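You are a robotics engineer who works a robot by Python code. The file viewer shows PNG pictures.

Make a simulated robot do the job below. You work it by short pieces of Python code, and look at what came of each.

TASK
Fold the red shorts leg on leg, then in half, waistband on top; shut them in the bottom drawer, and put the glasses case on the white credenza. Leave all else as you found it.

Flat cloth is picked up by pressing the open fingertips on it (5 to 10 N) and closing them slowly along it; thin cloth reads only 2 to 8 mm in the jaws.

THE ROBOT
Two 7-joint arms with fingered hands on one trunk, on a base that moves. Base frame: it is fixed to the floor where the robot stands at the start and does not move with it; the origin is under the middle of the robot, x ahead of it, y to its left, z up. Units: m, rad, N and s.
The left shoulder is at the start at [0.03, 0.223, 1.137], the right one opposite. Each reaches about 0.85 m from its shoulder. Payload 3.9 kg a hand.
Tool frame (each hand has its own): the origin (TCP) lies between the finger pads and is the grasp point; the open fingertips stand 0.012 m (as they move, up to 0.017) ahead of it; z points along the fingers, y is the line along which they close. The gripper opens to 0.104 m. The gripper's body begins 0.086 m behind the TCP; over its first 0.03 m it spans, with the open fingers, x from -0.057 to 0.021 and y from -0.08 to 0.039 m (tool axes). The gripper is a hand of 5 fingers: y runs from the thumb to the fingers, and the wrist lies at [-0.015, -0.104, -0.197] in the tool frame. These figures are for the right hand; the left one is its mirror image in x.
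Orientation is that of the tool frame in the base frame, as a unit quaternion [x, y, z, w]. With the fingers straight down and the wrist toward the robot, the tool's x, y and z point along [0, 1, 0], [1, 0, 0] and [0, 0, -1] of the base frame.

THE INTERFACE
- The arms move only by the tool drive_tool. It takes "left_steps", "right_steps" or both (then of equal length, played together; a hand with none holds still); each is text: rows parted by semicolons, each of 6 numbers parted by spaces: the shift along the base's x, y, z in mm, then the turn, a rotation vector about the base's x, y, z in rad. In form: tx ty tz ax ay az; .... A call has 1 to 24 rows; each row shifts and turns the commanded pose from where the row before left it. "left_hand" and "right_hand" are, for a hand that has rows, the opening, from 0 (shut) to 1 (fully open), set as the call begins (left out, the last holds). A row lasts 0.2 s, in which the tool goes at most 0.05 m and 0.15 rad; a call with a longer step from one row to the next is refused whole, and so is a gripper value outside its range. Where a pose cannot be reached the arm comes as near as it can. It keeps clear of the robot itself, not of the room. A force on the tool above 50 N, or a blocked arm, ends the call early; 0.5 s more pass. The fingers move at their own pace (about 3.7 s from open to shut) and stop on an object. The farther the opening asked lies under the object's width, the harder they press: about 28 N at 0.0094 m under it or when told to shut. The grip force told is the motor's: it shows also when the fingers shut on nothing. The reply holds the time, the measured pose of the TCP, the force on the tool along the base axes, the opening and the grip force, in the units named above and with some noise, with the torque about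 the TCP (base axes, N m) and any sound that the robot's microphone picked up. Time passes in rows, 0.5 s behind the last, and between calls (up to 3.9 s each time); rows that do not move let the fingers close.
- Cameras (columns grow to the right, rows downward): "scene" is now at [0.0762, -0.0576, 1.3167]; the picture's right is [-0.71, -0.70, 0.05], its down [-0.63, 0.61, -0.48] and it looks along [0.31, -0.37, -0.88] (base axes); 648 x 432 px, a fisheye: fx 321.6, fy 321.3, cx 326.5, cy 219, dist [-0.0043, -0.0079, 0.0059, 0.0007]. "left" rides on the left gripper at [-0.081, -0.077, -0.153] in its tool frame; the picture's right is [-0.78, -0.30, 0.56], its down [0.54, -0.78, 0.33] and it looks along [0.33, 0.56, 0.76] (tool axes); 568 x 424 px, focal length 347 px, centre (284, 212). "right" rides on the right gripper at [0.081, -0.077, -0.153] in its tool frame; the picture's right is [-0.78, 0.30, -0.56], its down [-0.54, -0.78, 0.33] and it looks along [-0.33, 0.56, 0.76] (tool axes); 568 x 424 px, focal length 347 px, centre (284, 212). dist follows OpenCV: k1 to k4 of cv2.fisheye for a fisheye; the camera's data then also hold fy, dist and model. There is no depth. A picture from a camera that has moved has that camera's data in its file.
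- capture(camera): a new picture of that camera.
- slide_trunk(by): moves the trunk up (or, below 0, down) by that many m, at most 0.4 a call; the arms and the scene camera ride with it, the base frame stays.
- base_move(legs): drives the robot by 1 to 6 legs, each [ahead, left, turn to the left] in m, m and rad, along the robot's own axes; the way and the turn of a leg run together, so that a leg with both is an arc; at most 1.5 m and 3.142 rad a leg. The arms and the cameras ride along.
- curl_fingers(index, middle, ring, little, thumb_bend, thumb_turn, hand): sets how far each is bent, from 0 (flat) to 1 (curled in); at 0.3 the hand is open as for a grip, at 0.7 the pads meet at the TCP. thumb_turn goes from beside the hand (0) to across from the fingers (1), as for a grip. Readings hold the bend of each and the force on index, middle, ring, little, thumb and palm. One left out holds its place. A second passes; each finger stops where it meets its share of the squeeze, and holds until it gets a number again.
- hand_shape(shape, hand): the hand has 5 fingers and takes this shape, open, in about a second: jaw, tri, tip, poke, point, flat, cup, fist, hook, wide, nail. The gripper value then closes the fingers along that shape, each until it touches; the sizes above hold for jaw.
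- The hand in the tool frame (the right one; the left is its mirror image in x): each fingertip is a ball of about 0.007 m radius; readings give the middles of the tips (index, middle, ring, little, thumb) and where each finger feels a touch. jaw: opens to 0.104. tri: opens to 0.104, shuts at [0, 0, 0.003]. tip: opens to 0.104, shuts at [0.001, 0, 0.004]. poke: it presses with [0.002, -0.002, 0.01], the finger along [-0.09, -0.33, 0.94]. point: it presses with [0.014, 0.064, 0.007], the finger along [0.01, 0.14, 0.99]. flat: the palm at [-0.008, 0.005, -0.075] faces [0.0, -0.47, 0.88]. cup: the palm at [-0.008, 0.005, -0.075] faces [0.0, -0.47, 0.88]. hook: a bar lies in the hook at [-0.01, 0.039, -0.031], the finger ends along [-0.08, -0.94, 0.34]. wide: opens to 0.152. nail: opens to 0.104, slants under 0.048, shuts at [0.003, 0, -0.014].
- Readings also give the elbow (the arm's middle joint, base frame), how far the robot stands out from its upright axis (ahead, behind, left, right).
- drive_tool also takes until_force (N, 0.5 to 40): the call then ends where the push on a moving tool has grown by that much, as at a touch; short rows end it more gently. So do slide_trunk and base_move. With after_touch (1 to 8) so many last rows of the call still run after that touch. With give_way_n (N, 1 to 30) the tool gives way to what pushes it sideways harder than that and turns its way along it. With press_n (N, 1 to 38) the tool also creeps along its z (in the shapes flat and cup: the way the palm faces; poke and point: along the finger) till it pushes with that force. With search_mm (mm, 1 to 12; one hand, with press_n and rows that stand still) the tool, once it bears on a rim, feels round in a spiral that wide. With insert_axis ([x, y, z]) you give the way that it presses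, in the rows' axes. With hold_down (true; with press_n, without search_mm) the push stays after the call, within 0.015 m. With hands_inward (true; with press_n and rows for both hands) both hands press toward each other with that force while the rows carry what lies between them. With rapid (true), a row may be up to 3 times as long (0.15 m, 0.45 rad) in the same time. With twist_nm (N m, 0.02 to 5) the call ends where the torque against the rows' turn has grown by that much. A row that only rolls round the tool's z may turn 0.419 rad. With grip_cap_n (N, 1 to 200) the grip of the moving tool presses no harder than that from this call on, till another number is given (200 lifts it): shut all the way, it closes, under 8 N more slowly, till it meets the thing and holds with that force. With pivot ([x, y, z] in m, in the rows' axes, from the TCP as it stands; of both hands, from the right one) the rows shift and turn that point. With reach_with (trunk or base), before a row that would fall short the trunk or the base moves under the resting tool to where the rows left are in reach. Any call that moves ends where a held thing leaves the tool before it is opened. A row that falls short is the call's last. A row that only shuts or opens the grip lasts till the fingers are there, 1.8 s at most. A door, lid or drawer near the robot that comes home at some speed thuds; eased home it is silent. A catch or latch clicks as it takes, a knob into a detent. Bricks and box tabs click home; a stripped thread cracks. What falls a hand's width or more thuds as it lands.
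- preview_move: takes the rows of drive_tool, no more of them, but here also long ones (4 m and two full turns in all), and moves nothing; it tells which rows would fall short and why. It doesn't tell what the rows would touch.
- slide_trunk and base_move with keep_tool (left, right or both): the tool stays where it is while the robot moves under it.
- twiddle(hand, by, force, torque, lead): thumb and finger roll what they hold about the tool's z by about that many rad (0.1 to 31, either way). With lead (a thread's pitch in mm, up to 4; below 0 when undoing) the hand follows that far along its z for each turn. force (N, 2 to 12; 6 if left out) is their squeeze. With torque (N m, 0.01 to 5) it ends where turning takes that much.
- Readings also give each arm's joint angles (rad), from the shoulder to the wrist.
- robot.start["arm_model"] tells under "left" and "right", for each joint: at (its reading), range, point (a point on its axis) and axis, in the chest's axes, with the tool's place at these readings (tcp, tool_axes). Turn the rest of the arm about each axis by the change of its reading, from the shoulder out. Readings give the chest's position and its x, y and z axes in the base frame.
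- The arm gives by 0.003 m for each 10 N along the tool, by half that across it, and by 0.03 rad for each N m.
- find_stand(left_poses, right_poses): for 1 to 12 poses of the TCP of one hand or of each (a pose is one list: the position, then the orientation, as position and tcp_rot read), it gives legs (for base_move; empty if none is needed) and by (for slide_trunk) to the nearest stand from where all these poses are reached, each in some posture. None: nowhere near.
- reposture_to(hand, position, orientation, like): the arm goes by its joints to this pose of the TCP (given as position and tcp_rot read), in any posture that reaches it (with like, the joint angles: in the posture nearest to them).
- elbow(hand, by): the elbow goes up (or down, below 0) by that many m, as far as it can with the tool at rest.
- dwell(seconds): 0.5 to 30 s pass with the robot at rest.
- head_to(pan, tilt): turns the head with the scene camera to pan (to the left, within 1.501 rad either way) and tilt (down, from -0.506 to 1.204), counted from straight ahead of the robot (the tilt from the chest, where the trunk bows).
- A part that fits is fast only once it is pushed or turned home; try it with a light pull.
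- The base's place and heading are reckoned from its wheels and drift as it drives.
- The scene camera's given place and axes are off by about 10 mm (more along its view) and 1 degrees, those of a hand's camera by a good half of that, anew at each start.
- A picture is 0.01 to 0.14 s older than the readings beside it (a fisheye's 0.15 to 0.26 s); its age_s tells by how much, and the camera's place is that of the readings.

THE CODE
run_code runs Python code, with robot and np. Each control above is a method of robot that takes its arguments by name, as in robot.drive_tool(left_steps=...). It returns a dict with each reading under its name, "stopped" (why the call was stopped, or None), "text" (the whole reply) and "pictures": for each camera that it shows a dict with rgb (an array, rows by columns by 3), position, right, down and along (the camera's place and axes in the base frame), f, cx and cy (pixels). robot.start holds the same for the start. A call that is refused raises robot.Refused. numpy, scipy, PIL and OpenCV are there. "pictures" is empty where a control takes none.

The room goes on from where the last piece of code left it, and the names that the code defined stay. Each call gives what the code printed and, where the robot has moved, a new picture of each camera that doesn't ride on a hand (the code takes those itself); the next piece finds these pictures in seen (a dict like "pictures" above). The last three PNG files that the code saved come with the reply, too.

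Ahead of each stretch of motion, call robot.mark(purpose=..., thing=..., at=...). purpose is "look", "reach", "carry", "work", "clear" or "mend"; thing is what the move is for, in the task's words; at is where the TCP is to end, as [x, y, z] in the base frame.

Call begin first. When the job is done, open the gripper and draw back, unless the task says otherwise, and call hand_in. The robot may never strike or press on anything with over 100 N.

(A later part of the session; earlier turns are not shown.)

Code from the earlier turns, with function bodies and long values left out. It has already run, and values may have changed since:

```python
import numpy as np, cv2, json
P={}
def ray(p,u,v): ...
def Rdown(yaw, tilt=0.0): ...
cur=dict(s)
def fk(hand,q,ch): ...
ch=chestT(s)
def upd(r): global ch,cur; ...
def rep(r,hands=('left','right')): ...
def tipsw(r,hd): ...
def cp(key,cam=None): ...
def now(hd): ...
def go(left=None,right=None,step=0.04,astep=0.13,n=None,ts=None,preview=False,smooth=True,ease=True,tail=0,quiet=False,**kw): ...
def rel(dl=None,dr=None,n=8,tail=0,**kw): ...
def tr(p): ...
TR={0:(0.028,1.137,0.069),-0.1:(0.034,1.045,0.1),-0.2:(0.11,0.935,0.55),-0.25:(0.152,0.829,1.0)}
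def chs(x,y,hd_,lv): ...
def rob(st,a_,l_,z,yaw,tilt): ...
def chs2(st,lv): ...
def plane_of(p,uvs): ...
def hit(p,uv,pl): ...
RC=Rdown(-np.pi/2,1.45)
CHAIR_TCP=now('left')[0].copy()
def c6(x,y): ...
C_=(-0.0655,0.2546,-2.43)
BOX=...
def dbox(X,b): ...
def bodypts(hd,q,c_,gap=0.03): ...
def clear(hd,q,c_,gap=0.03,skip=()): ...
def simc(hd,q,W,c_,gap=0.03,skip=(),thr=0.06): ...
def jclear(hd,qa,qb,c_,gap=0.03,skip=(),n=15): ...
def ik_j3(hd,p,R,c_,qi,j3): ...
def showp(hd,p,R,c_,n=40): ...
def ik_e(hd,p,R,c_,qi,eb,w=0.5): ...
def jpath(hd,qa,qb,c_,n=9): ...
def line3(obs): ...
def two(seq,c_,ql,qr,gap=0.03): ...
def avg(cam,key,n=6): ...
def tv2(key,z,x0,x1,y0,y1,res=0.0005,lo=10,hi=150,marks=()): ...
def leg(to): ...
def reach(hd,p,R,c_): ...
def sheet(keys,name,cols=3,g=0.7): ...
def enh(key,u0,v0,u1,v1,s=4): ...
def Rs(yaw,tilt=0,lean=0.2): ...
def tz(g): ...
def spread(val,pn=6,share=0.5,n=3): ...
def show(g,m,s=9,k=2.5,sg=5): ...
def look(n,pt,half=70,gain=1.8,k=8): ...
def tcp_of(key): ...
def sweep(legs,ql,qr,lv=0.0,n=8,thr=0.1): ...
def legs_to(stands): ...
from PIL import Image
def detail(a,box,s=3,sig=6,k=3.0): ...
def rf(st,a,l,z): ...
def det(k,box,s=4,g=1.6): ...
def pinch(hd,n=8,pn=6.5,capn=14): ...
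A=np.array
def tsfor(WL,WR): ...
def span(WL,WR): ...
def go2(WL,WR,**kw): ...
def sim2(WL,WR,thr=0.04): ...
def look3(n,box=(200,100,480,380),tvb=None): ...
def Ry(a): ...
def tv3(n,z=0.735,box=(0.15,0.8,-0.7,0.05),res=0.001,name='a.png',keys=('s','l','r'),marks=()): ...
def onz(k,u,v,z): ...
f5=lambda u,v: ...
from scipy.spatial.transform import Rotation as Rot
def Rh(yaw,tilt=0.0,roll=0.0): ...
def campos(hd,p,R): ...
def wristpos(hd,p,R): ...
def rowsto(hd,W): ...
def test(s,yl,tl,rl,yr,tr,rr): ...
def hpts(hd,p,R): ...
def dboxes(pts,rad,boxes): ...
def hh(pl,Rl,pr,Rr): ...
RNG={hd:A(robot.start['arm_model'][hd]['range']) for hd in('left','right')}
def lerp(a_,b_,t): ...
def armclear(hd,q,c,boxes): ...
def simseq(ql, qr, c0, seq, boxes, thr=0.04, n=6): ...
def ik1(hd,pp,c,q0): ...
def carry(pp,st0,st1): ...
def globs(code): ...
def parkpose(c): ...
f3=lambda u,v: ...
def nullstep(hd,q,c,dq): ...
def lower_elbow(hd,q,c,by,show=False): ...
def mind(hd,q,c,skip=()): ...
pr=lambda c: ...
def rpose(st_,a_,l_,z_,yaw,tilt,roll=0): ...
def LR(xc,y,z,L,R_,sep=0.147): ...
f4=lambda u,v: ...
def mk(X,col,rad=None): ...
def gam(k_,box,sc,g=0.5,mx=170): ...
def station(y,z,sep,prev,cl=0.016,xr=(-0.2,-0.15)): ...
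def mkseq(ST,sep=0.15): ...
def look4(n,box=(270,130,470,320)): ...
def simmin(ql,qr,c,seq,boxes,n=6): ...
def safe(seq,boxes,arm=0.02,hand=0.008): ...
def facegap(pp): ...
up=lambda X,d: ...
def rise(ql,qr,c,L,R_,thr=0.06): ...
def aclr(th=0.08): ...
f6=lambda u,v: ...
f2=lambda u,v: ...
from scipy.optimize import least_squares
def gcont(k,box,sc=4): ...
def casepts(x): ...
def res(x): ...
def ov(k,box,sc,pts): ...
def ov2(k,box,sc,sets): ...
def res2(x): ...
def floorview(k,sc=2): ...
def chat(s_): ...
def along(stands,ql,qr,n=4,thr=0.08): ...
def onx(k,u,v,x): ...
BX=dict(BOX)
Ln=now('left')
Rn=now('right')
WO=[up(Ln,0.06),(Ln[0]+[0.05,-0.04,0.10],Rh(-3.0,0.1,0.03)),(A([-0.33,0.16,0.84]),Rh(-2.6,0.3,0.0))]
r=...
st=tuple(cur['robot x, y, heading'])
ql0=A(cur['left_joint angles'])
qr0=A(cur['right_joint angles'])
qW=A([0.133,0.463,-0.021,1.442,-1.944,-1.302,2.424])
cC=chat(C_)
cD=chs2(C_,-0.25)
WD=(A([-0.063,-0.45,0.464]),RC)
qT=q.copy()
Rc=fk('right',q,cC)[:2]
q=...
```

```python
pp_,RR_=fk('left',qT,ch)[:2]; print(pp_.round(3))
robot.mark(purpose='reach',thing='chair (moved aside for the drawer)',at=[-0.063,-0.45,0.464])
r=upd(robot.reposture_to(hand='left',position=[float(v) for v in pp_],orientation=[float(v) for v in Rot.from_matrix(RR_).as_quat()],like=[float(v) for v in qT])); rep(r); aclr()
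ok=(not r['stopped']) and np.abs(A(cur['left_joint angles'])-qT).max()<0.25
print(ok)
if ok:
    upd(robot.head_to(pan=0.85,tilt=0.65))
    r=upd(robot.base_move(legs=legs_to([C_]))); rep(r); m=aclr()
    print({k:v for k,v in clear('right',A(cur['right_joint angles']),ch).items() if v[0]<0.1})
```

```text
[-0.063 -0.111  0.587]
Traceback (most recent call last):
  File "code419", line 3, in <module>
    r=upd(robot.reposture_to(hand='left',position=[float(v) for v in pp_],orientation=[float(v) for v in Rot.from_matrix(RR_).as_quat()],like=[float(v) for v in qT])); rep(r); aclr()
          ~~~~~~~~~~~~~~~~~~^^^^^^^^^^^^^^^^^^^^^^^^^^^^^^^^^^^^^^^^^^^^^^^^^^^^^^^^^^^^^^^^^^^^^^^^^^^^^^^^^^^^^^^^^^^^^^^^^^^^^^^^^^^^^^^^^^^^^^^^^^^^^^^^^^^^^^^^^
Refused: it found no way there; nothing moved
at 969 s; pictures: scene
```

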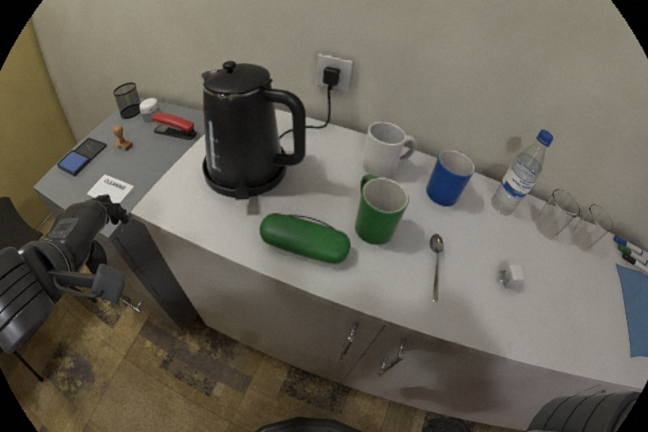

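```python
Rn=now('right'); p0=now('left')[0]
WS=[]
for t_ in(0.2,0.4,0.6,0.8,1.0):
    p_,R_=fk('left',ql0+(qT-ql0)*t_,ch)[:2]; ln=p0+(pp_-p0)*t_
    WS.append((ln+0.6*(p_-ln),R_))
q1,_,_=simseq(ql0,qr0,ch,[(None,w,Rn) for w in WS],BOX,0.1)
print(qT.round(2)); go(left=WS,preview=True);
```

```text
l [-0.33   0.057  0.824] [ 1.06  0.93 -0.93  2.32  0.06 -1.56  1.54] mrg 0.19 err 0.000 elb [0.07 0.07 0.85]
   r [-0.297  0.784  0.456] [-1.06  0.32  0.12  2.06  0.14 -0.2   0.19] mrg 0.09 err 0.000 elb [-0.09  0.98  0.89]
      hh 0.545 {'rh:cred': 0.082, 'rh:chand': 0.09}
   l [-0.281 -0.038  0.784] [ 0.89  0.9  -0.95  2.1  -0.4  -1.68  1.93] mrg 0.32 err 0.000 elb [0.08 0.09 0.82]
   r [-0.297  0.784  0.456] [-1.06  0.32  0.12  2.06  0.14 -0.2   0.19] mrg 0.09 err 0.000 elb [-0.09  0.98  0.89]
      hh 0.566 {'rh:cred': 0.082, 'rh:chand': 0.09}
   l [-0.203 -0.099  0.729] [ 0.77  0.86 -1.01  1.79 -0.73 -1.83  2.2 ] mrg 0.18 err 0.000 elb [0.09 0.11 0.8 ]
   r [-0.297  0.784  0.456] [-1.06  0.32  0.12  2.06  0.14 -0.2   0.19] mrg 0.09 err 0.000 elb [-0.09  0.98  0.89]
      hh 0.567 {'rh:cred': 0.082, 'rh:chand': 0.09}
   l [-0.126 -0.12   0.666] [ 0.67  0.83 -1.12  1.43 -0.95 -1.9   2.38] mrg 0.10 err 0.000 elb [0.1  0.13 0.78]
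   r [-0.297  0.784  0.456] [-1.06  0.32  0.12  2.06  0.14 -0.2   0.19] mrg 0.09 err 0.000 elb [-0.09  0.98  0.89]
      hh 0.581 {'rh:cred': 0.082, 'rh:chand': 0.09}
   l [-0.063 -0.111  0.587] [ 0.55  0.8  -1.27  1.09 -1.11 -1.86  2.51] mrg 0.15 err 0.000 elb [0.11 0.15 0.76]
   r [-0.297  0.784  0.456] [-1.06  0.32  0.12  2.06  0.14 -0.2   0.19] mrg 0.09 err 0.000 elb [-0.09  0.98  0.89]
      hh 0.603 {'rh:cred': 0.082, 'rh:chand': 0.09}
[ 0.16  0.41 -0.13  1.09 -2.   -1.32  2.5 ]
23 rows: ['every row is in reach']
at 969 s; pictures: scene
```

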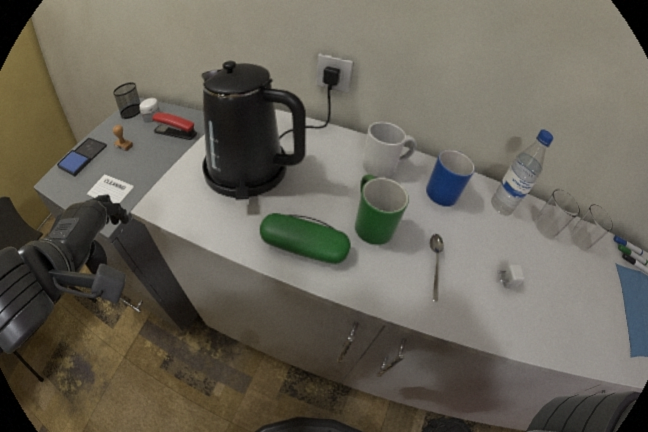

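```python
robot.mark(purpose='reach',thing='chair (moved aside for the drawer)',at=[-0.063,-0.45,0.464])
r=go(left=WS[:2],step=0.04,astep=0.13,left_hand=0.45)
qa=A(cur['left_joint angles'])
mn=min(v[0] for t_ in np.linspace(0,1,9) for v in clear('left',qa+(qT-qa)*t_,ch,0.08).values()); print('clearance',mn)
try:
    assert mn>0.05 and not r['stopped']
    r=upd(robot.reposture_to(hand='left',position=[float(v) for v in pp_],orientation=[float(v) for v in Rot.from_matrix(RR_).as_quat()],like=[float(v) for v in qT])); rep(r); aclr()
except robot.Refused as e: print('refused',e)
```

```text
t 972.0 stopped None {"left joints allow a turn about the tool's z of": [1.745, -2.793], 'stops so far': '3, the hardest at 69 N'}
left p [-0.2804, -0.0388, 0.7834] q [0.91, 0.025, -0.229, 0.344] F [-0.9, 0.5, -1.0] gap 0.0465 grip 0.1 ff [0.0, 0.0, 0.1, 0.0, 0.0, 0.0]
     j [0.874, 0.908, -0.939, 2.105, -0.403, -1.677, 1.937] elbow [0.084, 0.094, 0.822]
base [-0.0525, 0.5938, -2.449] chest [-0.083, 0.5673, 0.9993] trunk [-0.123, 0.268] out [0.61, 0.44, 0.55, 0.38]
clearance 0.127
refused it found no way there; nothing moved
at 972 s; pictures: scene
```

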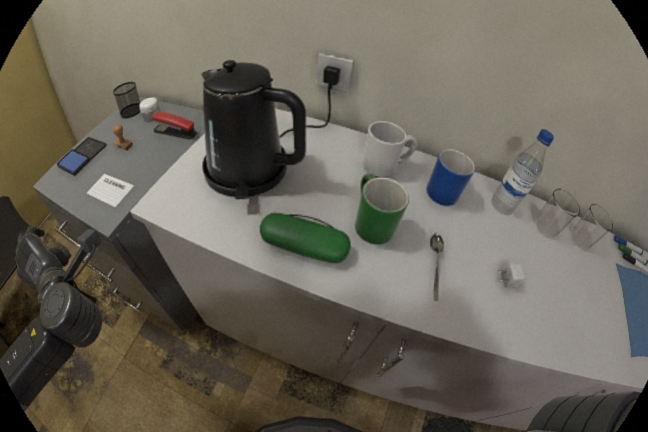

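```python
r=go(left=WS[2:],step=0.04,astep=0.13); aclr()
ql=A(cur['left_joint angles']); qr=A(cur['right_joint angles'])
along([st,C_],ql,qr,thr=0.1)
```

```text
t 974.9 stopped None {"left joints allow a turn about the tool's z of": [5.236, -0.873], 'stops so far': '3, the hardest at 69 N'}
left p [-0.0633, -0.1105, 0.587] q [0.748, -0.01, -0.006, 0.663] F [-1.4, 0.2, -1.7] gap 0.0465 grip 0.0 ff [0.0, 0.0, 0.0, 0.1, 0.1, 0.0]
     j [0.438, 0.768, -1.051, 1.087, -1.257, -1.773, 2.48] elbow [0.124, 0.17, 0.749]
base [-0.0525, 0.5938, -2.449] chest [-0.082, 0.5677, 1.0003] trunk [-0.123, 0.268] out [0.48, 0.44, 0.57, 0.38]
{'left': {}, 'right': {}}
[-0.06  0.51 -2.44] L [-0.06 -0.2   0.59] {'table': (0.076, 'upper')} R [-0.3   0.7   0.46] {'cred': (0.074, 'hand'), 'chand': (0.034, 'hand')}
[-0.06  0.42 -2.44] L [-0.06 -0.28  0.59] {'table': (0.057, 'upper')} R [-0.3   0.61  0.46] {'cred': (0.07, 'hand'), 'chand': (0.03, 'hand')}
[-0.06  0.34 -2.43] L [-0.06 -0.37  0.59] {'table': (0.059, 'upper')} R [-0.31  0.52  0.46] {'cred': (0.066, 'hand'), 'chand': (0.026, 'hand')}
[-0.07  0.25 -2.43] L [-0.06 -0.45  0.59] {'table': (0.06, 'upper'), 'seat': (0.099, 'hand')} R [-0.31  0.44  0.46] {'cred': (0.062, 'hand'), 'chand': (0.046, 'hand')}
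at 975 s; pictures: scene
```

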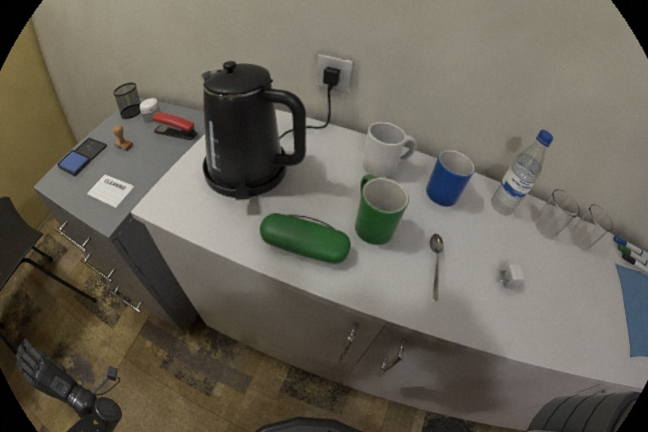

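```python
def fitp(x):
    TR['t']=list(x); return fk('left',A([0.757,0.241,-0.592,1.422,-0.386,-1.396,1.321]),chs(-0.0413,0.2608,-1.788,'t'))
o_=least_squares(lambda x:np.r_[fitp(x)[0]-[0.0555,-0.3553,0.2746],fitp(x)[2][3]-[0.189,-0.034,0.515]],[0.12,0.84,0.5]); print(o_.x,o_.fun.round(3))
TR['t']=list(o_.x); cD=chs(*C_,'t'); cC=chat(C_); print(fk('left',qW,cD)[0].round(3))
Rc=fk('right',qr,cC)[:2]; Lc=fk('left',ql,cC)[:2]; Rd=up(Rc,-0.123)
BC={k:v for k,v in BOX.items() if k not in('seat','cleg')}
simseq(ql,qr,cC,[(cD,up(Lc,-0.123),Rd),(None,(A([-0.061,-0.594,0.455]),RC),Rd),(None,(A([-0.079,-0.376,0.455]),RC),Rd),(None,(A([-0.079,-0.30,0.455]),RC),Rd)],BC,0.07)
upd(robot.head_to(pan=0.85,tilt=0.65))
r=upd(robot.base_move(legs=legs_to([(-0.05,0.42,-2.44),C_]))); rep(r); m=aclr()
print({k:v for k,v in clear('right',A(cur['right_joint angles']),ch).items() if v[0]<0.1})
```

```text
[0.154  0.8241 0.5405] [ 0.003  0.     0.001  0.004 -0.002 -0.001]
[-0.057 -0.452  0.456]
   l [-0.061 -0.451  0.463] [ 0.48  0.97 -0.96  1.47 -1.28 -1.91  2.39] mrg 0.10 err 0.000 elb [ 0.14 -0.21  0.62]
   r [-0.312  0.439  0.335] [-1.04  0.26  0.16  2.1   0.12  0.03  0.18] mrg 0.11 err 0.000 elb [-0.15  0.59  0.81]
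      hh 0.623 {'la:table': 0.048, 'rh:cred': 0.067, 'rh:chand': 0.046}
   l [-0.061 -0.594  0.455] [ 0.75  0.87 -0.93  0.93 -1.25 -1.55  2.66] mrg 0.35 err 0.000 elb [ 0.08 -0.24  0.61]
   r [-0.312  0.439  0.335] [-1.04  0.26  0.16  2.1   0.12  0.03  0.18] mrg 0.11 err 0.000 elb [-0.14  0.59  0.81]
      hh 0.647 {'rh:cred': 0.067, 'rh:chand': 0.046}
   l [-0.079 -0.376  0.455] [ 0.3   0.82 -0.8   1.57 -1.52 -1.93  2.24] mrg 0.08 err 0.000 elb [ 0.15 -0.16  0.59]
   r [-0.312  0.439  0.335] [-1.04  0.26  0.16  2.1   0.12  0.03  0.18] mrg 0.11 err 0.000 elb [-0.14  0.59  0.81]
      hh 0.549 {'rh:cred': 0.067, 'rh:chand': 0.046}
   l [-0.079 -0.3    0.455] [ 0.12  0.67 -0.69  1.66 -1.75 -1.93  2.14] mrg 0.08 err 0.000 elb [ 0.16 -0.1   0.58]
   r [-0.312  0.439  0.335] [-1.04  0.26  0.16  2.1   0.12  0.03  0.18] mrg 0.11 err 0.000 elb [-0.14  0.59  0.81]
      hh 0.478 {'rh:cred': 0.067, 'rh:chand': 0.046}
t 979.6 stopped None {'stops so far': '3, the hardest at 69 N'}
left p [-0.0668, -0.4403, 0.5869] q [0.749, -0.002, 0.0, 0.663] F [-1.3, 0.2, -1.6] gap 0.0465 grip 0.0 ff [0.0, 0.2, 0.1, 0.0, 0.0, 0.0]
     j [0.438, 0.77, -1.049, 1.091, -1.255, -1.773, 2.478] elbow [0.116, -0.157, 0.749]
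right p [-0.3134, 0.4507, 0.4563] q [0.909, -0.414, 0.016, -0.037] F [1.1, 0.1, -0.3] gap 0.04 grip 0.0 ff [0.0, 0.0, 0.1, 0.0, 0.1, 0.0]
     j [-1.061, 0.309, 0.122, 2.068, 0.138, -0.204, 0.188] elbow [-0.113, 0.652, 0.893]
base [-0.0657, 0.2665, -2.434] chest [-0.0961, 0.2373, 1.0002] trunk [-0.124, 0.268] out [0.48, 0.44, 0.57, 0.38]
{'left': {'table': 0.063}, 'right': {}}
{'cred': (0.061, 'hand'), 'chand': (0.039, 'hand')}
at 980 s; pictures: scene
```

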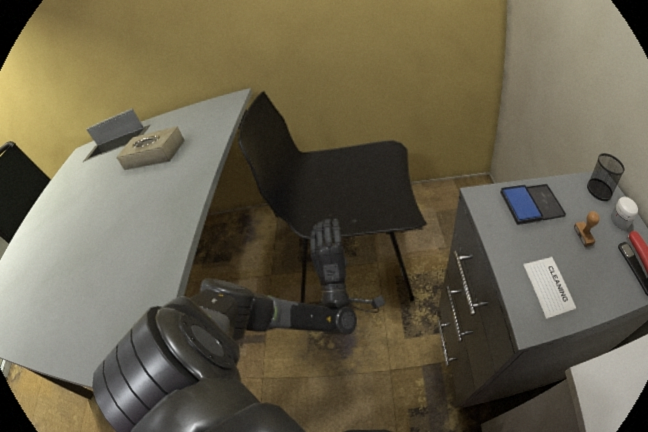

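```python
avg('scene','s196',8)
r=upd(robot.slide_trunk(by=-0.122)); rep(r); aclr()
print({k:v for k,v in clear('right',A(cur['right_joint angles']),ch).items() if v[0]<0.1})
avg('scene','s197',10); avg('left','l197',6)
Image.fromarray(gam('s197',(0,0,648,432),2,g=0.7)).save('a.png'); Image.fromarray(gam('l197',(0,0,568,424),2,g=0.7)).save('b.png')
print([k for k in P if k[0]=='l' and k[1:].isdigit() and 28<=int(k[1:])<=38])
```

```text
t 981.7 stopped None {'stops so far': '3, the hardest at 69 N'}
left p [-0.0674, -0.4406, 0.4657] q [0.749, -0.001, 0.001, 0.663] F [-0.9, 0.5, -1.5] gap 0.0465 grip 0.1 ff [0.1, 0.0, 0.0, 0.0, 0.1, 0.0]
     j [0.243, 0.782, -0.489, 1.456, -1.555, -1.648, 2.342] elbow [0.149, -0.14, 0.594]
right p [-0.3144, 0.4503, 0.3348] q [0.909, -0.414, 0.014, -0.036] F [0.9, -0.4, -0.1] gap 0.04 grip 0.0 ff [0.0, 0.0, 0.0, 0.0, 0.0, 0.0]
     j [-1.033, 0.265, 0.161, 2.103, 0.059, 0.007, 0.241] elbow [-0.1429, 0.609, 0.806]
base [-0.0657, 0.2665, -2.434] chest [-0.1532, 0.1888, 0.8476] trunk [-0.002, 0.39] out [0.48, 0.47, 0.57, 0.37]
{'left': {'table': 0.075}, 'right': {}}
{'cred': (0.061, 'hand'), 'chand': (0.039, 'hand')}
['l28', 'l31', 'l32', 'l33', 'l34', 'l35', 'l36', 'l37', 'l38']
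at 982 s; pictures: scene, a.png, b.png
```

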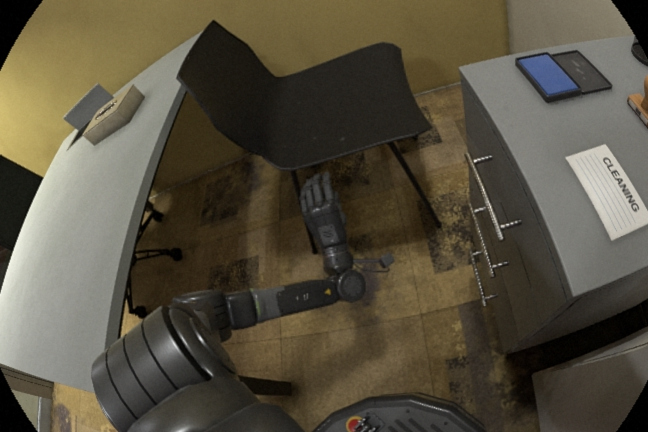

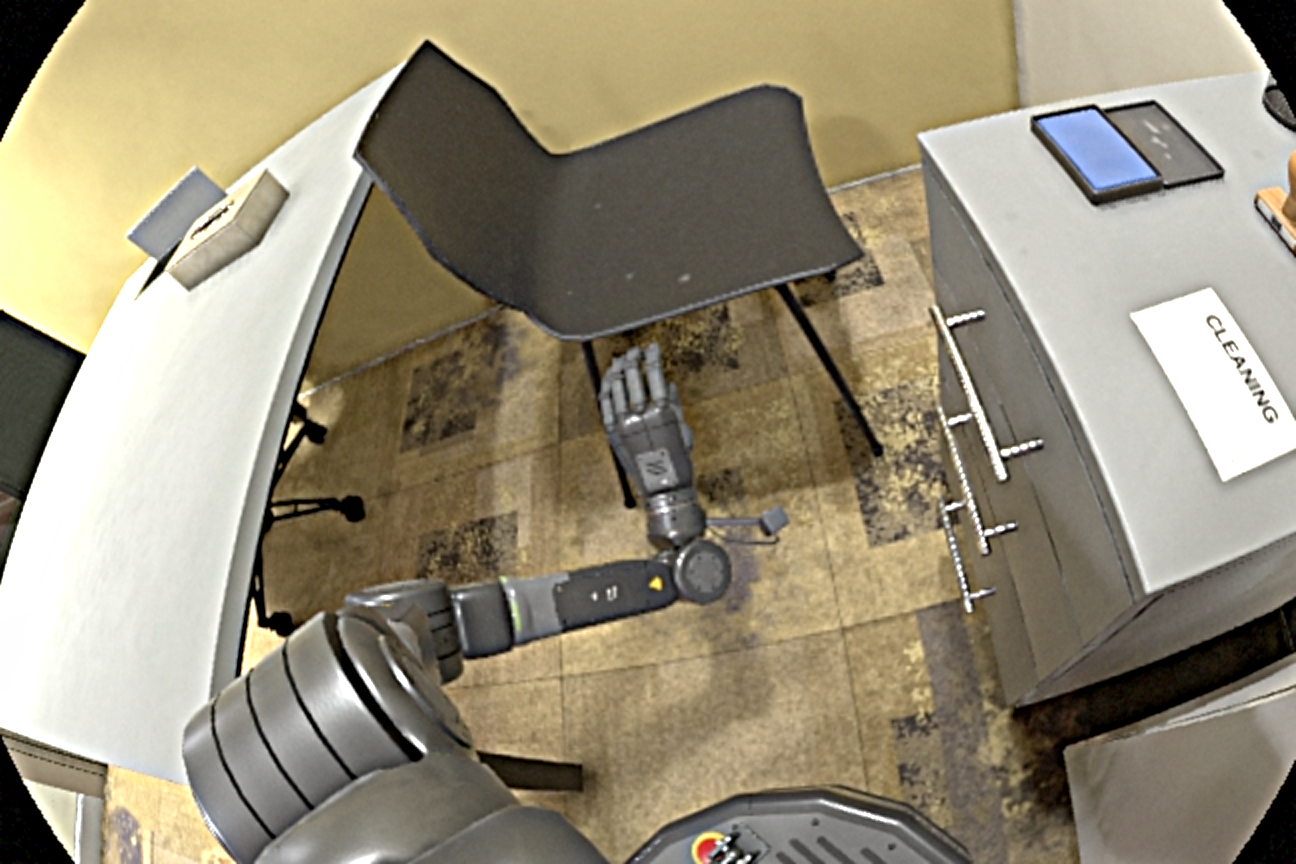

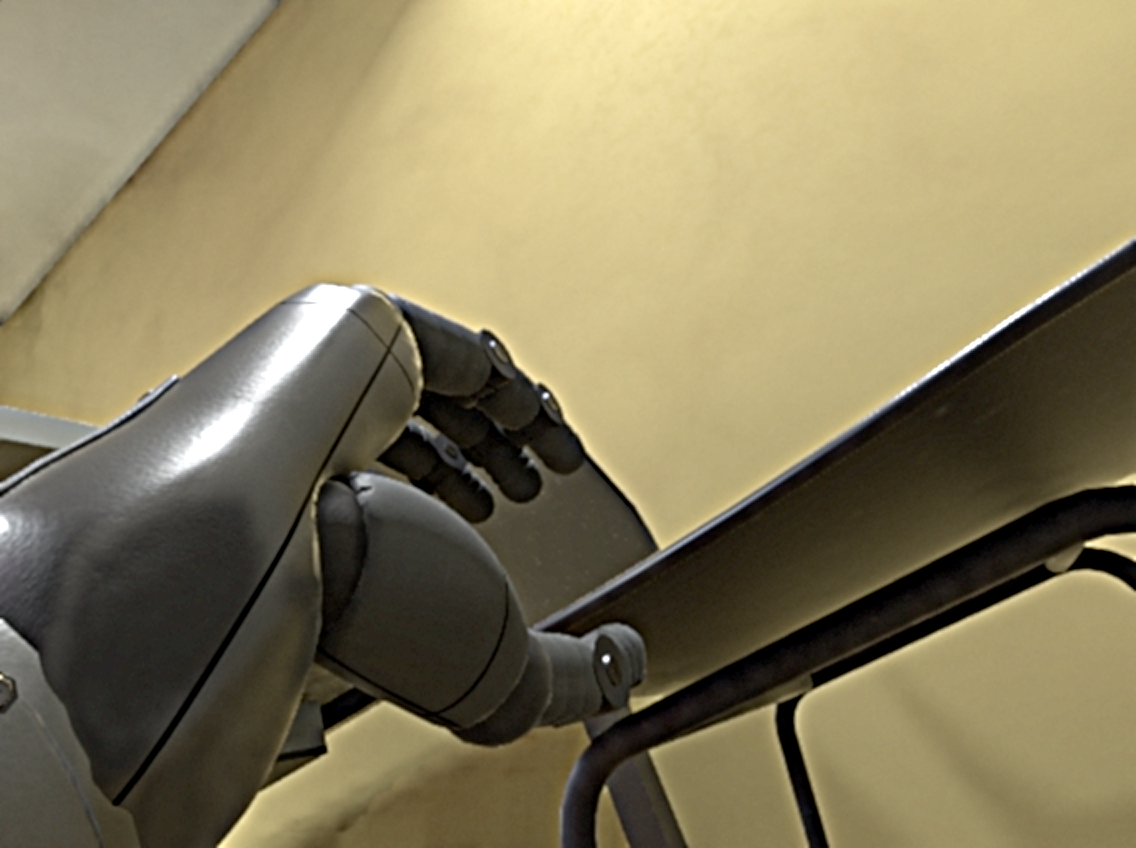

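```python
F0={'footR':((871,338),0),'footL':((602,408),0),'seatc':((878,156),0.455),'back':((230,105),0.81),'m1':((590,183),0.455),'m2':((660,186),0.455),'cabT':((1105,377),0.657),'cabB':((978,500),0.02),'credB':((1027,545),0),'hend':((955,260),0.57)}
F1={'footR':(879,452),'footL':(629,504),'seatc':(862,254),'back':(357,155),'m1':(630,276),'m2':(685,278),'cabT':(1147,592),'cabB':(1012,705),'credB':(1067,747),'hend':(1003,478)}
X0={k:onz('s33',*f2(*v[0]),v[1]) for k,v in F0.items()}
for k in F0:
    b_=onz('s197',*f2(*F1[k]),F0[k][1]); print(k,X0[k].round(3),b_.round(3),(b_-X0[k]).round(3))
ims=[]
for k in('l32','l33','l35','l36'):
    p=P[k]; C3=np.array([p['right'],p['down'],p['along']]).T; print(k,(A(p['position'])-RC@A([-0.081,-0.077,-0.153])).round(3))
    ims.append(gam(k,(0,0,568,424),1,g=0.7))
Image.fromarray(np.vstack([np.hstack(ims[:2]),np.hstack(ims[2:])])).save('a.png')
# seat edge from hand camera rays meeting the scene camera's edge
for uv in[(560,618),(700,540),(900,405)]:
    o,d=ray(cp('l197'),uv[0]/2,uv[1]/2); print([ (o+d*(y_-o[1])/d[1]).round(3).tolist() for y_ in(-0.52,-0.535,-0.55)])
print([onz('s197',*f2(*uv),0.462).round(3).tolist() for uv in[(600,338),(650,322),(700,306),(780,284)]])
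print([onz('s33',*f2(*uv),0.462).round(3).tolist() for uv in[(545,275),(660,235),(720,215),(780,198)]])
```

```text
footR [-0.315 -0.336  0.   ] [-0.296 -0.525  0.   ] [ 0.019 -0.188  0.   ]
footL [ 0.159 -0.345  0.   ] [ 0.179 -0.552  0.   ] [ 0.02  -0.207  0.   ]
seatc [-0.35  -0.352  0.455] [-0.329 -0.542  0.455] [ 0.021 -0.19   0.   ]
back [ 0.109 -0.381  0.81 ] [ 0.133 -0.583  0.81 ] [ 0.024 -0.202  0.   ]
m1 [-0.051 -0.436  0.455] [-0.033 -0.636  0.455] [ 0.019 -0.2    0.   ]
m2 [-0.128 -0.397  0.455] [-0.108 -0.596  0.455] [ 0.02  -0.199  0.   ]
cabT [-0.391 -0.042  0.657] [-0.394 -0.044  0.657] [-0.003 -0.003  0.   ]
cabB [-0.408 -0.043  0.02 ] [-0.402 -0.049  0.02 ] [ 0.006 -0.006  0.   ]
credB [-0.471  0.04   0.   ] [-0.476  0.037  0.   ] [-0.005 -0.003  0.   ]
hend [-0.352 -0.168  0.57 ] [-0.353 -0.172  0.57 ] [-0.002 -0.004  0.   ]
l32 [-0.075 -0.301  0.451]
l33 [-0.079 -0.376  0.454]
l35 [-0.059 -0.593  0.457]
l36 [-0.054 -0.32   0.412]
[[-0.014, -0.52, 0.471], [-0.005, -0.535, 0.475], [0.003, -0.55, 0.479]]
[[-0.079, -0.52, 0.47], [-0.075, -0.535, 0.474], [-0.071, -0.55, 0.478]]
[[-0.161, -0.52, 0.476], [-0.162, -0.535, 0.48], [-0.163, -0.55, 0.485]]
[[0.011, -0.534, 0.462], [-0.058, -0.532, 0.462], [-0.123, -0.532, 0.462], [-0.223, -0.526, 0.462]]
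[[0.012, -0.334, 0.462], [-0.119, -0.332, 0.462], [-0.182, -0.332, 0.462], [-0.243, -0.33, 0.462]]
at 982 s; pictures: a.png
```

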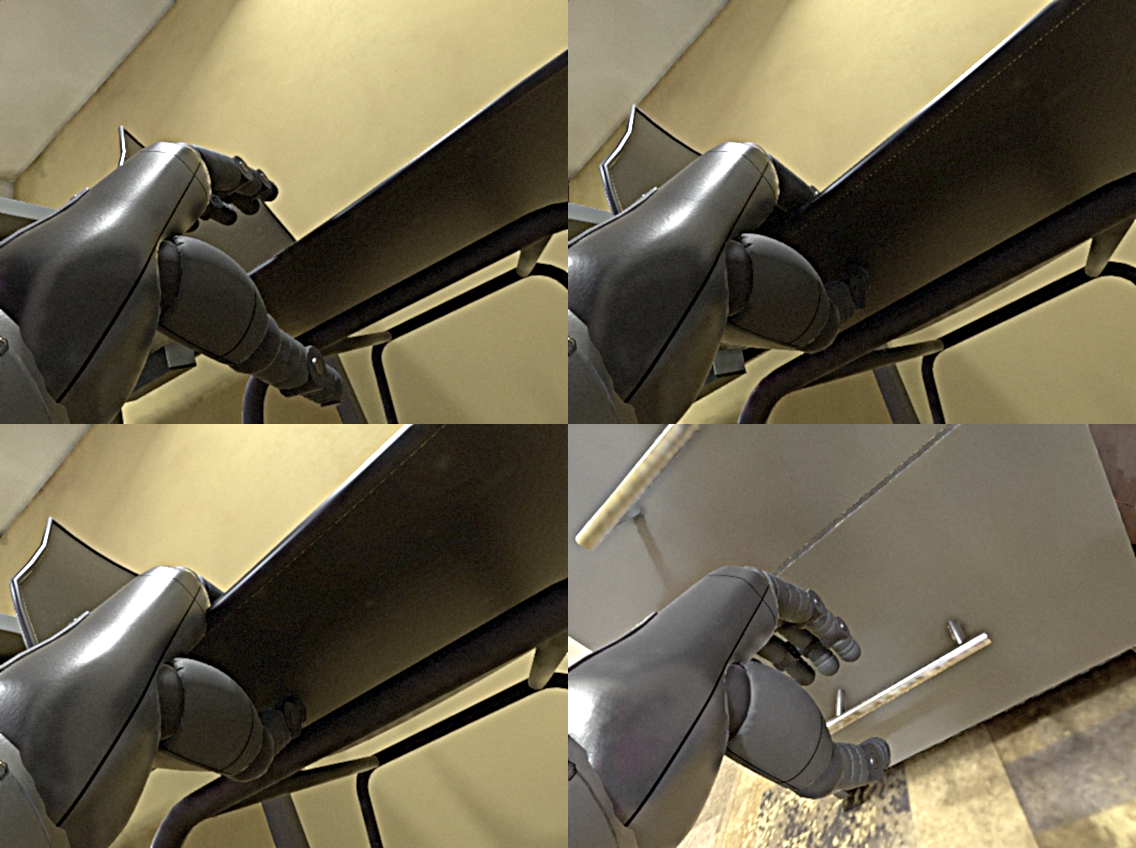

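```python
Image.fromarray(np.hstack([gam('l35',(200,100,568,424),2,g=0.5,mx=120),gam('l197',(200,100,568,424),2,g=0.5,mx=120)])).save('a.png')
def pl(k,a_,b_):
    o,d1=ray(cp(k),*a_); _,d2=ray(cp(k),*b_); n=np.cross(d1,d2); n/=np.linalg.norm(n); return n,n@o
def line_at(p1,p2,x):
    return np.linalg.solve(A([p1[0],p2[0],[1,0,0]]),A([p1[1],p2[1],x])).round(3)
tube=(pl('l197',(350,350),(520,264)),pl('l35',(300,335),(520,200)))
edge=(pl('l197',(300,305),(500,178)),pl('l35',(230,172),(410,8)))
for x_ in(-0.02,-0.06,-0.12): print('tube',line_at(*tube,x_),'edge',line_at(*edge,x_))
```

```text
tube [-0.02  -0.655  0.432] edge [-0.02  -0.52   0.466]
tube [-0.06  -0.638  0.431] edge [-0.06  -0.516  0.466]
tube [-0.12  -0.613  0.43 ] edge [-0.12  -0.511  0.468]
at 982 s; pictures: a.png
```

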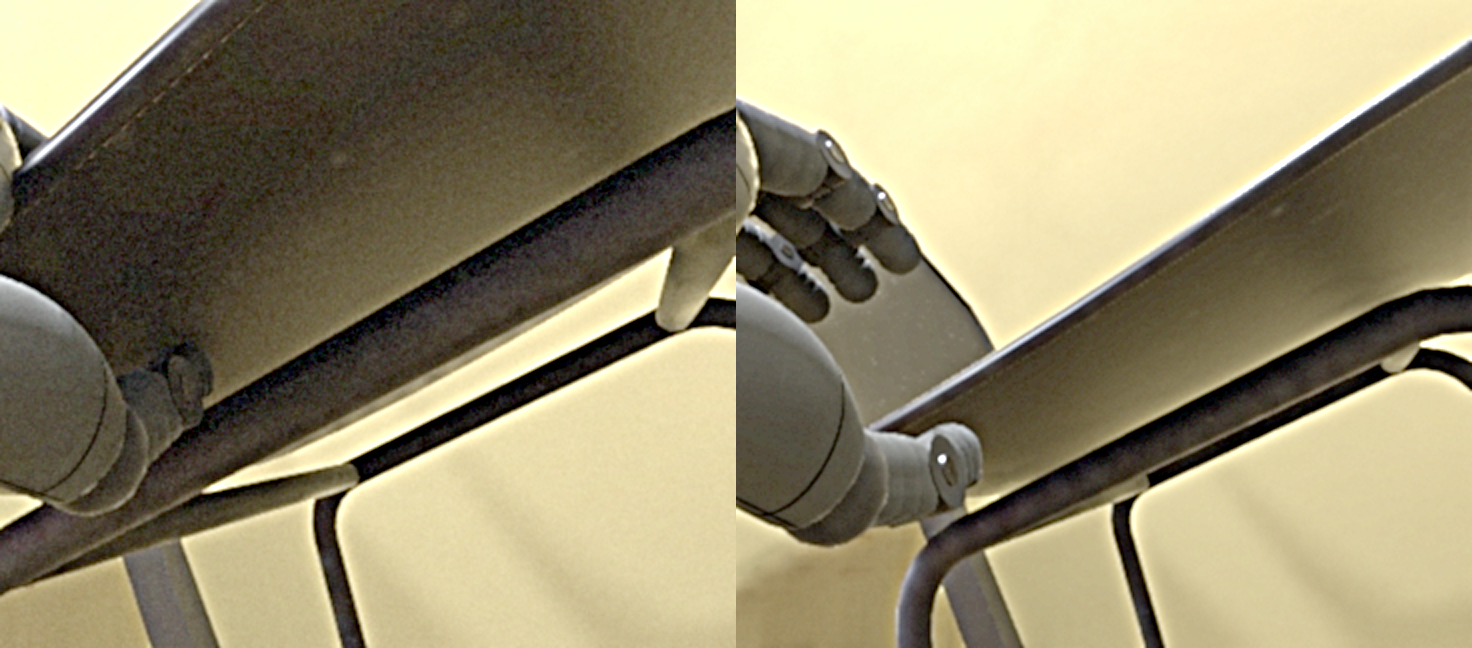

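```python
robot.mark(purpose='reach',thing='chair (moved aside for the drawer)',at=[-0.06,-0.585,0.457])
r=go(left=[(A([-0.062,-0.51,0.461]),RC)],step=0.03,ease=False)
if not r['stopped']:
    r=go(left=[(A([-0.06,-0.585,0.457]),RC)],step=0.012,until_force=5,ease=False)
if not r['stopped'] or now('left')[0][1]<-0.57:
    r=upd(robot.drive_tool(left_steps='; '.join(['0 0 0 0 0 0']*4),left_hand=0.0,grip_cap_n=200)); rep(r,['left'])
    print(r['left_fingertips'],r.get('left_touch')); aclr()
avg('left','l198',4); Image.fromarray(gam('l198',(0,0,568,424),2,g=0.55,mx=140)).save('a.png')
```

```text
t 983.6 stopped None {"left joints allow a turn about the tool's z of": [5.411, -1.047], 'stops so far': '3, the hardest at 69 N'}
left p [-0.0615, -0.5096, 0.4603] q [0.748, -0.002, 0.001, 0.663] F [-1.4, 0.6, -1.6] gap 0.0465 grip 0.1 ff [0.0, 0.0, 0.1, 0.0, 0.1, 0.1]
     j [0.384, 0.787, -0.475, 1.236, -1.529, -1.525, 2.473] elbow [0.125, -0.163, 0.59]
base [-0.0657, 0.2665, -2.434] chest [-0.1536, 0.1883, 0.8473] trunk [-0.002, 0.39] out [0.52, 0.47, 0.62, 0.37]
t 987.1 stopped stopped in row 7 (left hand): the force on the tool changed by as much as was asked; the commanded pose now lies on the row's line, as far along as the tool got {'left_touch': [None, None, None, None, [-0.0004, -0.0306, 0.0099]], "left joints allow a turn about the tool's z of": [2.269, -0.873], 'stops so far': '3, the hardest at 69 N', 'stopped in row 7 (left hand)': "the force on the tool changed by as much as was asked; the commanded pose now lies on the row's line, as far along as the tool got"}
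left p [-0.0607, -0.5742, 0.4564] q [0.75, 0.001, -0.002, 0.662] F [-1.3, 1.8, -2.1] gap 0.0468 grip 0.0 ff [0.0, 0.0, 0.1, 0.0, 1.5, 0.0]
     j [0.572, 0.761, -0.497, 0.96, -1.553, -1.403, 2.62] elbow [0.086, -0.187, 0.585]
base [-0.0657, 0.2665, -2.434] chest [-0.1537, 0.1882, 0.8473] trunk [-0.002, 0.39] out [0.56, 0.47, 0.67, 0.37]
t 989.6 stopped None {'left_mean force': [-1.48, 2.39, 0.72], 'left_touch': [[-0.0079, 0.0033, 0.0037], [0.0124, 0.0028, 0.0028], [0.0277, 0.0049, -0.0006], [0.0432, 0.0065, -0.014], [-0.0014, -0.0058, -0.0006]], 'right_mean force': [1.06, -0.27, -0.07], "left joints allow a turn about the tool's z of": [2.269, -0.873], 'stops so far': '3, the hardest at 69 N'}
left p [-0.0605, -0.5732, 0.4612] q [0.746, 0.001, -0.003, 0.666] F [-1.6, 3.9, 5.5] gap 0.0068 grip 28.1 ff [16.6, 7.5, 1.3, 0.4, 18.8, 0.1]
     j [0.569, 0.764, -0.496, 0.967, -1.555, -1.41, 2.618] elbow [0.087, -0.187, 0.5861]
base [-0.0657, 0.2665, -2.434] chest [-0.1536, 0.1895, 0.8475] trunk [-0.002, 0.39] out [0.56, 0.47, 0.67, 0.37]
[[-0.0069, 0.0058, 0.0055], [0.0117, 0.0083, 0.0033], [0.0271, 0.0101, -0.0009], [0.0431, 0.0134, -0.0125], [-0.0012, -0.0115, -0.0003]] [[-0.0079, 0.0033, 0.0037], [0.0124, 0.0028, 0.0028], [0.0277, 0.0049, -0.0006], [0.0432, 0.0065, -0.014], [-0.0014, -0.0058, -0.0006]]
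{'left': {}, 'right': {}}
at 990 s; pictures: scene, a.png
```

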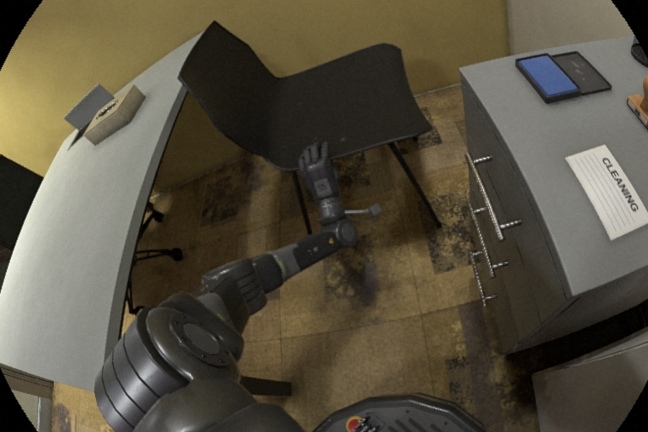

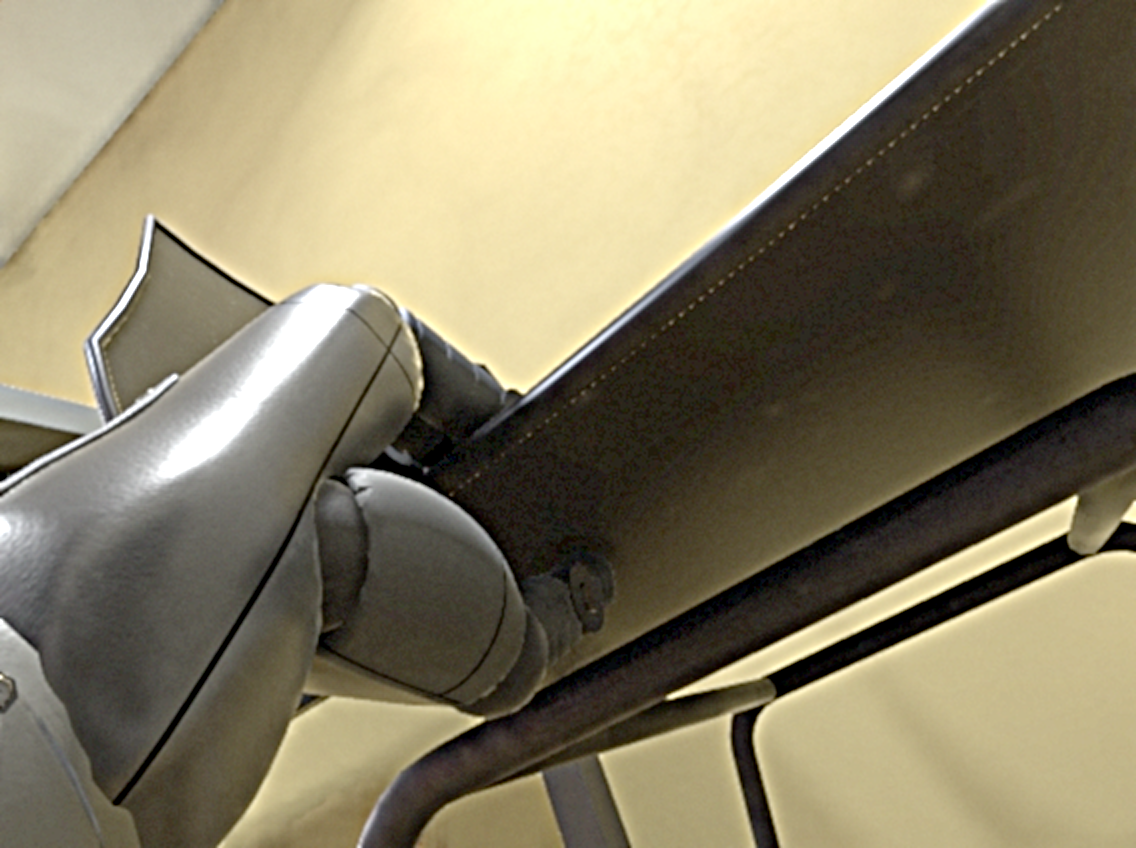

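```python
robot.mark(purpose='work',thing='chair (moved aside for the drawer)',at=[-0.08,-0.375,0.463])
r=rel(dl=[-6,55,6],n=7)
print(r['left_fingertips']); aclr()
avg('left','l199',4); avg('scene','s199',6)
Image.fromarray(np.hstack([gam('l198',(0,0,568,424),1,g=0.55,mx=140),gam('l199',(0,0,568,424),1,g=0.55,mx=140)])).save('a.png')
```

```text
t 991.4 stopped None {'left_touch': [[-0.0071, 0.0039, 0.0034], [0.0114, 0.0026, 0.0043], [0.0282, 0.0068, -0.0031], None, [-0.0011, -0.0035, -0.0005]], "left joints allow a turn about the tool's z of": [5.411, -1.222], 'stops so far': '3, the hardest at 69 N'}
left p [-0.0652, -0.5272, 0.4693] q [0.745, 0.003, -0.001, 0.667] F [-0.4, -16.5, 7.7] gap 0.005 grip 28.3 ff [17.0, 8.0, 2.5, 0.1, 13.9, 0.0]
     j [0.422, 0.789, -0.461, 1.206, -1.529, -1.492, 2.482] elbow [0.118, -0.17, 0.59]
base [-0.0657, 0.2664, -2.434] chest [-0.1535, 0.1884, 0.8474] trunk [-0.002, 0.39] out [0.54, 0.47, 0.63, 0.37]
[[-0.0072, 0.0076, 0.0047], [0.0117, 0.0083, 0.0033], [0.0273, 0.0115, -0.0003], [0.0431, 0.0134, -0.0125], [-0.0011, -0.0087, 0.0001]]
{'left': {}, 'right': {}}
at 991 s; pictures: scene, a.png
```

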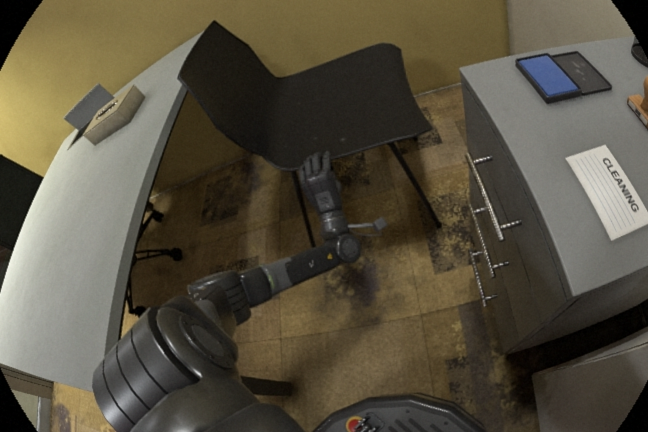

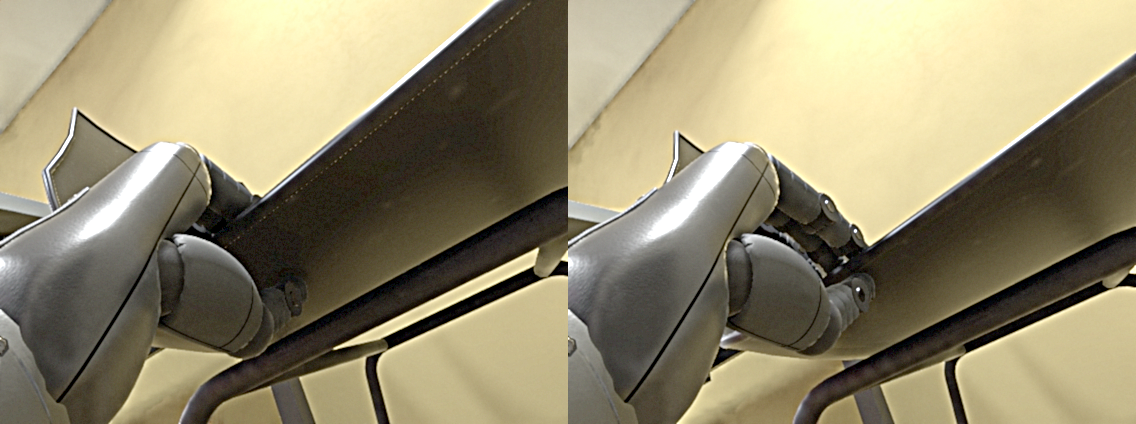

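```python
for uv in[(600,665),(800,560),(1000,450),(600,735),(800,650),(1000,545)]:
    o,d=ray(cp('l198'),uv[0]/2,uv[1]/2); print(uv,(o+d*(-0.59-o[1])/d[1]).round(3))
Rn=now('right'); RC2=Rdown(-np.pi/2,1.5)
simseq(A(cur['left_joint angles']),A(cur['right_joint angles']),ch,[(None,(A([-0.062,-0.55,0.452]),RC2),Rn),(None,(A([-0.06,-0.608,0.4515]),RC2),Rn),(None,(A([-0.081,-0.40,0.4515]),RC2),Rn),(None,(A([-0.081,-0.31,0.4515]),RC2),Rn)],BC,0.06)
go(left=[(A([-0.062,-0.55,0.452]),RC2),(A([-0.06,-0.61,0.4515]),RC2)],preview=True)
```

```text
(600, 665) [-0.048 -0.59   0.433]
(800, 560) [-0.111 -0.59   0.433]
(1000, 450) [-0.162 -0.59   0.434]
(600, 735) [-0.04  -0.59   0.416]
(800, 650) [-0.1   -0.59   0.414]
(1000, 545) [-0.151 -0.59   0.416]
   l [-0.062 -0.55   0.452] [ 0.55  0.73 -0.5   0.97 -1.6  -1.49  2.61] mrg 0.39 err 0.000 elb [ 0.09 -0.18  0.58]
   r [-0.314  0.45   0.334] [-1.03  0.27  0.16  2.1   0.06  0.01  0.24] mrg 0.12 err 0.000 elb [-0.14  0.61  0.81]
      hh 0.712 {'rh:chand': 0.037}
   l [-0.06  -0.608  0.452] [ 0.77  0.68 -0.56  0.61 -1.66 -1.4   2.8 ] mrg 0.20 err 0.000 elb [ 0.04 -0.21  0.58]
   r [-0.314  0.45   0.334] [-1.03  0.27  0.16  2.1   0.06  0.01  0.24] mrg 0.12 err 0.000 elb [-0.14  0.61  0.81]
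      hh 0.746 {'rh:chand': 0.037}
   l [-0.081 -0.4    0.452] [ 0.25  0.68 -0.53  1.42 -1.67 -1.73  2.32] mrg 0.27 err 0.000 elb [ 0.14 -0.12  0.57]
   r [-0.314  0.45   0.334] [-1.03  0.27  0.16  2.1   0.06  0.01  0.24] mrg 0.12 err 0.000 elb [-0.14  0.61  0.81]
      hh 0.589 {'rh:chand': 0.037}
   l [-0.081 -0.31   0.452] [ 0.13  0.62 -0.6   1.55 -1.79 -1.87  2.21] mrg 0.14 err 0.000 elb [ 0.15 -0.08  0.57]
   r [-0.314  0.45   0.334] [-1.03  0.27  0.16  2.1   0.06  0.01  0.24] mrg 0.12 err 0.000 elb [-0.14  0.61  0.81]
      hh 0.504 {'rh:chand': 0.037}
3 rows: ['every row is in reach']
at 991 s; pictures: scene
```

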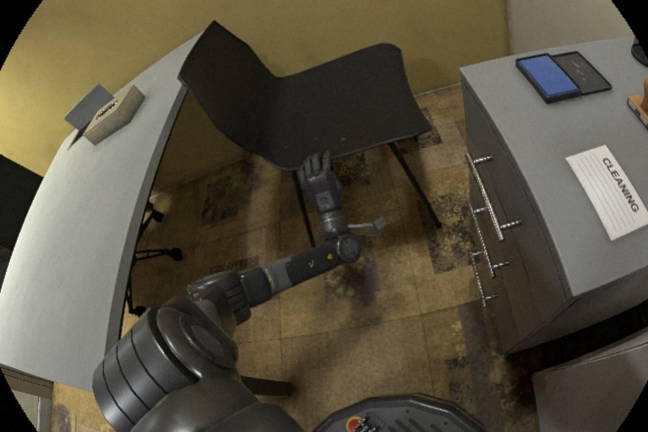

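```python
robot.mark(purpose='mend',thing='chair (moved aside for the drawer)',at=[-0.06,-0.603,0.4515])
r=upd(robot.drive_tool(left_steps='0 -4 0 0 0 0; 0 -4 0 0 0 0; 0 0 0 0 0 0',left_hand=1.0)); rep(r,['left'])
r=go(left=[(A([-0.062,-0.555,0.452]),RC2)],step=0.006,ease=False)
if r['left_finger_gap']>0.1 and not r['stopped']:
    r=go(left=[(A([-0.06,-0.612,0.4515]),RC2)],step=0.006,ease=False,until_force=4)
print(r['left_fingertips'],r.get('left_touch'),r['left_bend']); print(tipsw(r,'left').round(3))
avg('left','l200',6); Image.fromarray(gam('l200',(0,0,568,424),2,g=0.55,mx=140)).save('a.png')
```

```text
t 992.5 stopped None {"left joints allow a turn about the tool's z of": [2.443, -1.047], 'stops so far': '3, the hardest at 69 N'}
left p [-0.0671, -0.5269, 0.4631] q [0.748, 0.001, -0.002, 0.663] F [-1.3, 0.4, -1.6] gap 0.0369 grip 0.1 ff [0.0, 0.1, 0.1, 0.1, 0.0, 0.1]
     j [0.429, 0.782, -0.468, 1.192, -1.531, -1.485, 2.491] elbow [0.116, -0.169, 0.588]
base [-0.0657, 0.2666, -2.434] chest [-0.1537, 0.1884, 0.8471] trunk [-0.002, 0.39] out [0.54, 0.47, 0.63, 0.37]
t 994.2 stopped None {"left joints allow a turn about the tool's z of": [5.934, -0.698], 'stops so far': '3, the hardest at 69 N'}
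left p [-0.0628, -0.555, 0.452] q [0.732, -0.001, 0.0, 0.681] F [-1.6, 0.4, -1.8] gap 0.0977 grip 0.2 ff [0.0, 0.1, 0.0, 0.0, 0.1, 0.1]
     j [0.564, 0.728, -0.506, 0.937, -1.602, -1.478, 2.632] elbow [0.082, -0.179, 0.577]
base [-0.0657, 0.2665, -2.434] chest [-0.1537, 0.1883, 0.8473] trunk [-0.002, 0.39] out [0.55, 0.47, 0.66, 0.37]
[[-0.0051, 0.0575, 0.0026], [0.0109, 0.0584, 0.0038], [0.0271, 0.0589, -0.0001], [0.0433, 0.0565, -0.0187], [-0.0004, -0.0592, 0.0014]] None [0.3, 0.3, 0.3, 0.31, 0.35, 0.97]
[[-0.068 -0.562  0.509]
 [-0.052 -0.563  0.51 ]
 [-0.036 -0.559  0.511]
 [-0.02  -0.54   0.51 ]
 [-0.063 -0.552  0.393]]
at 994 s; pictures: scene, a.png
```

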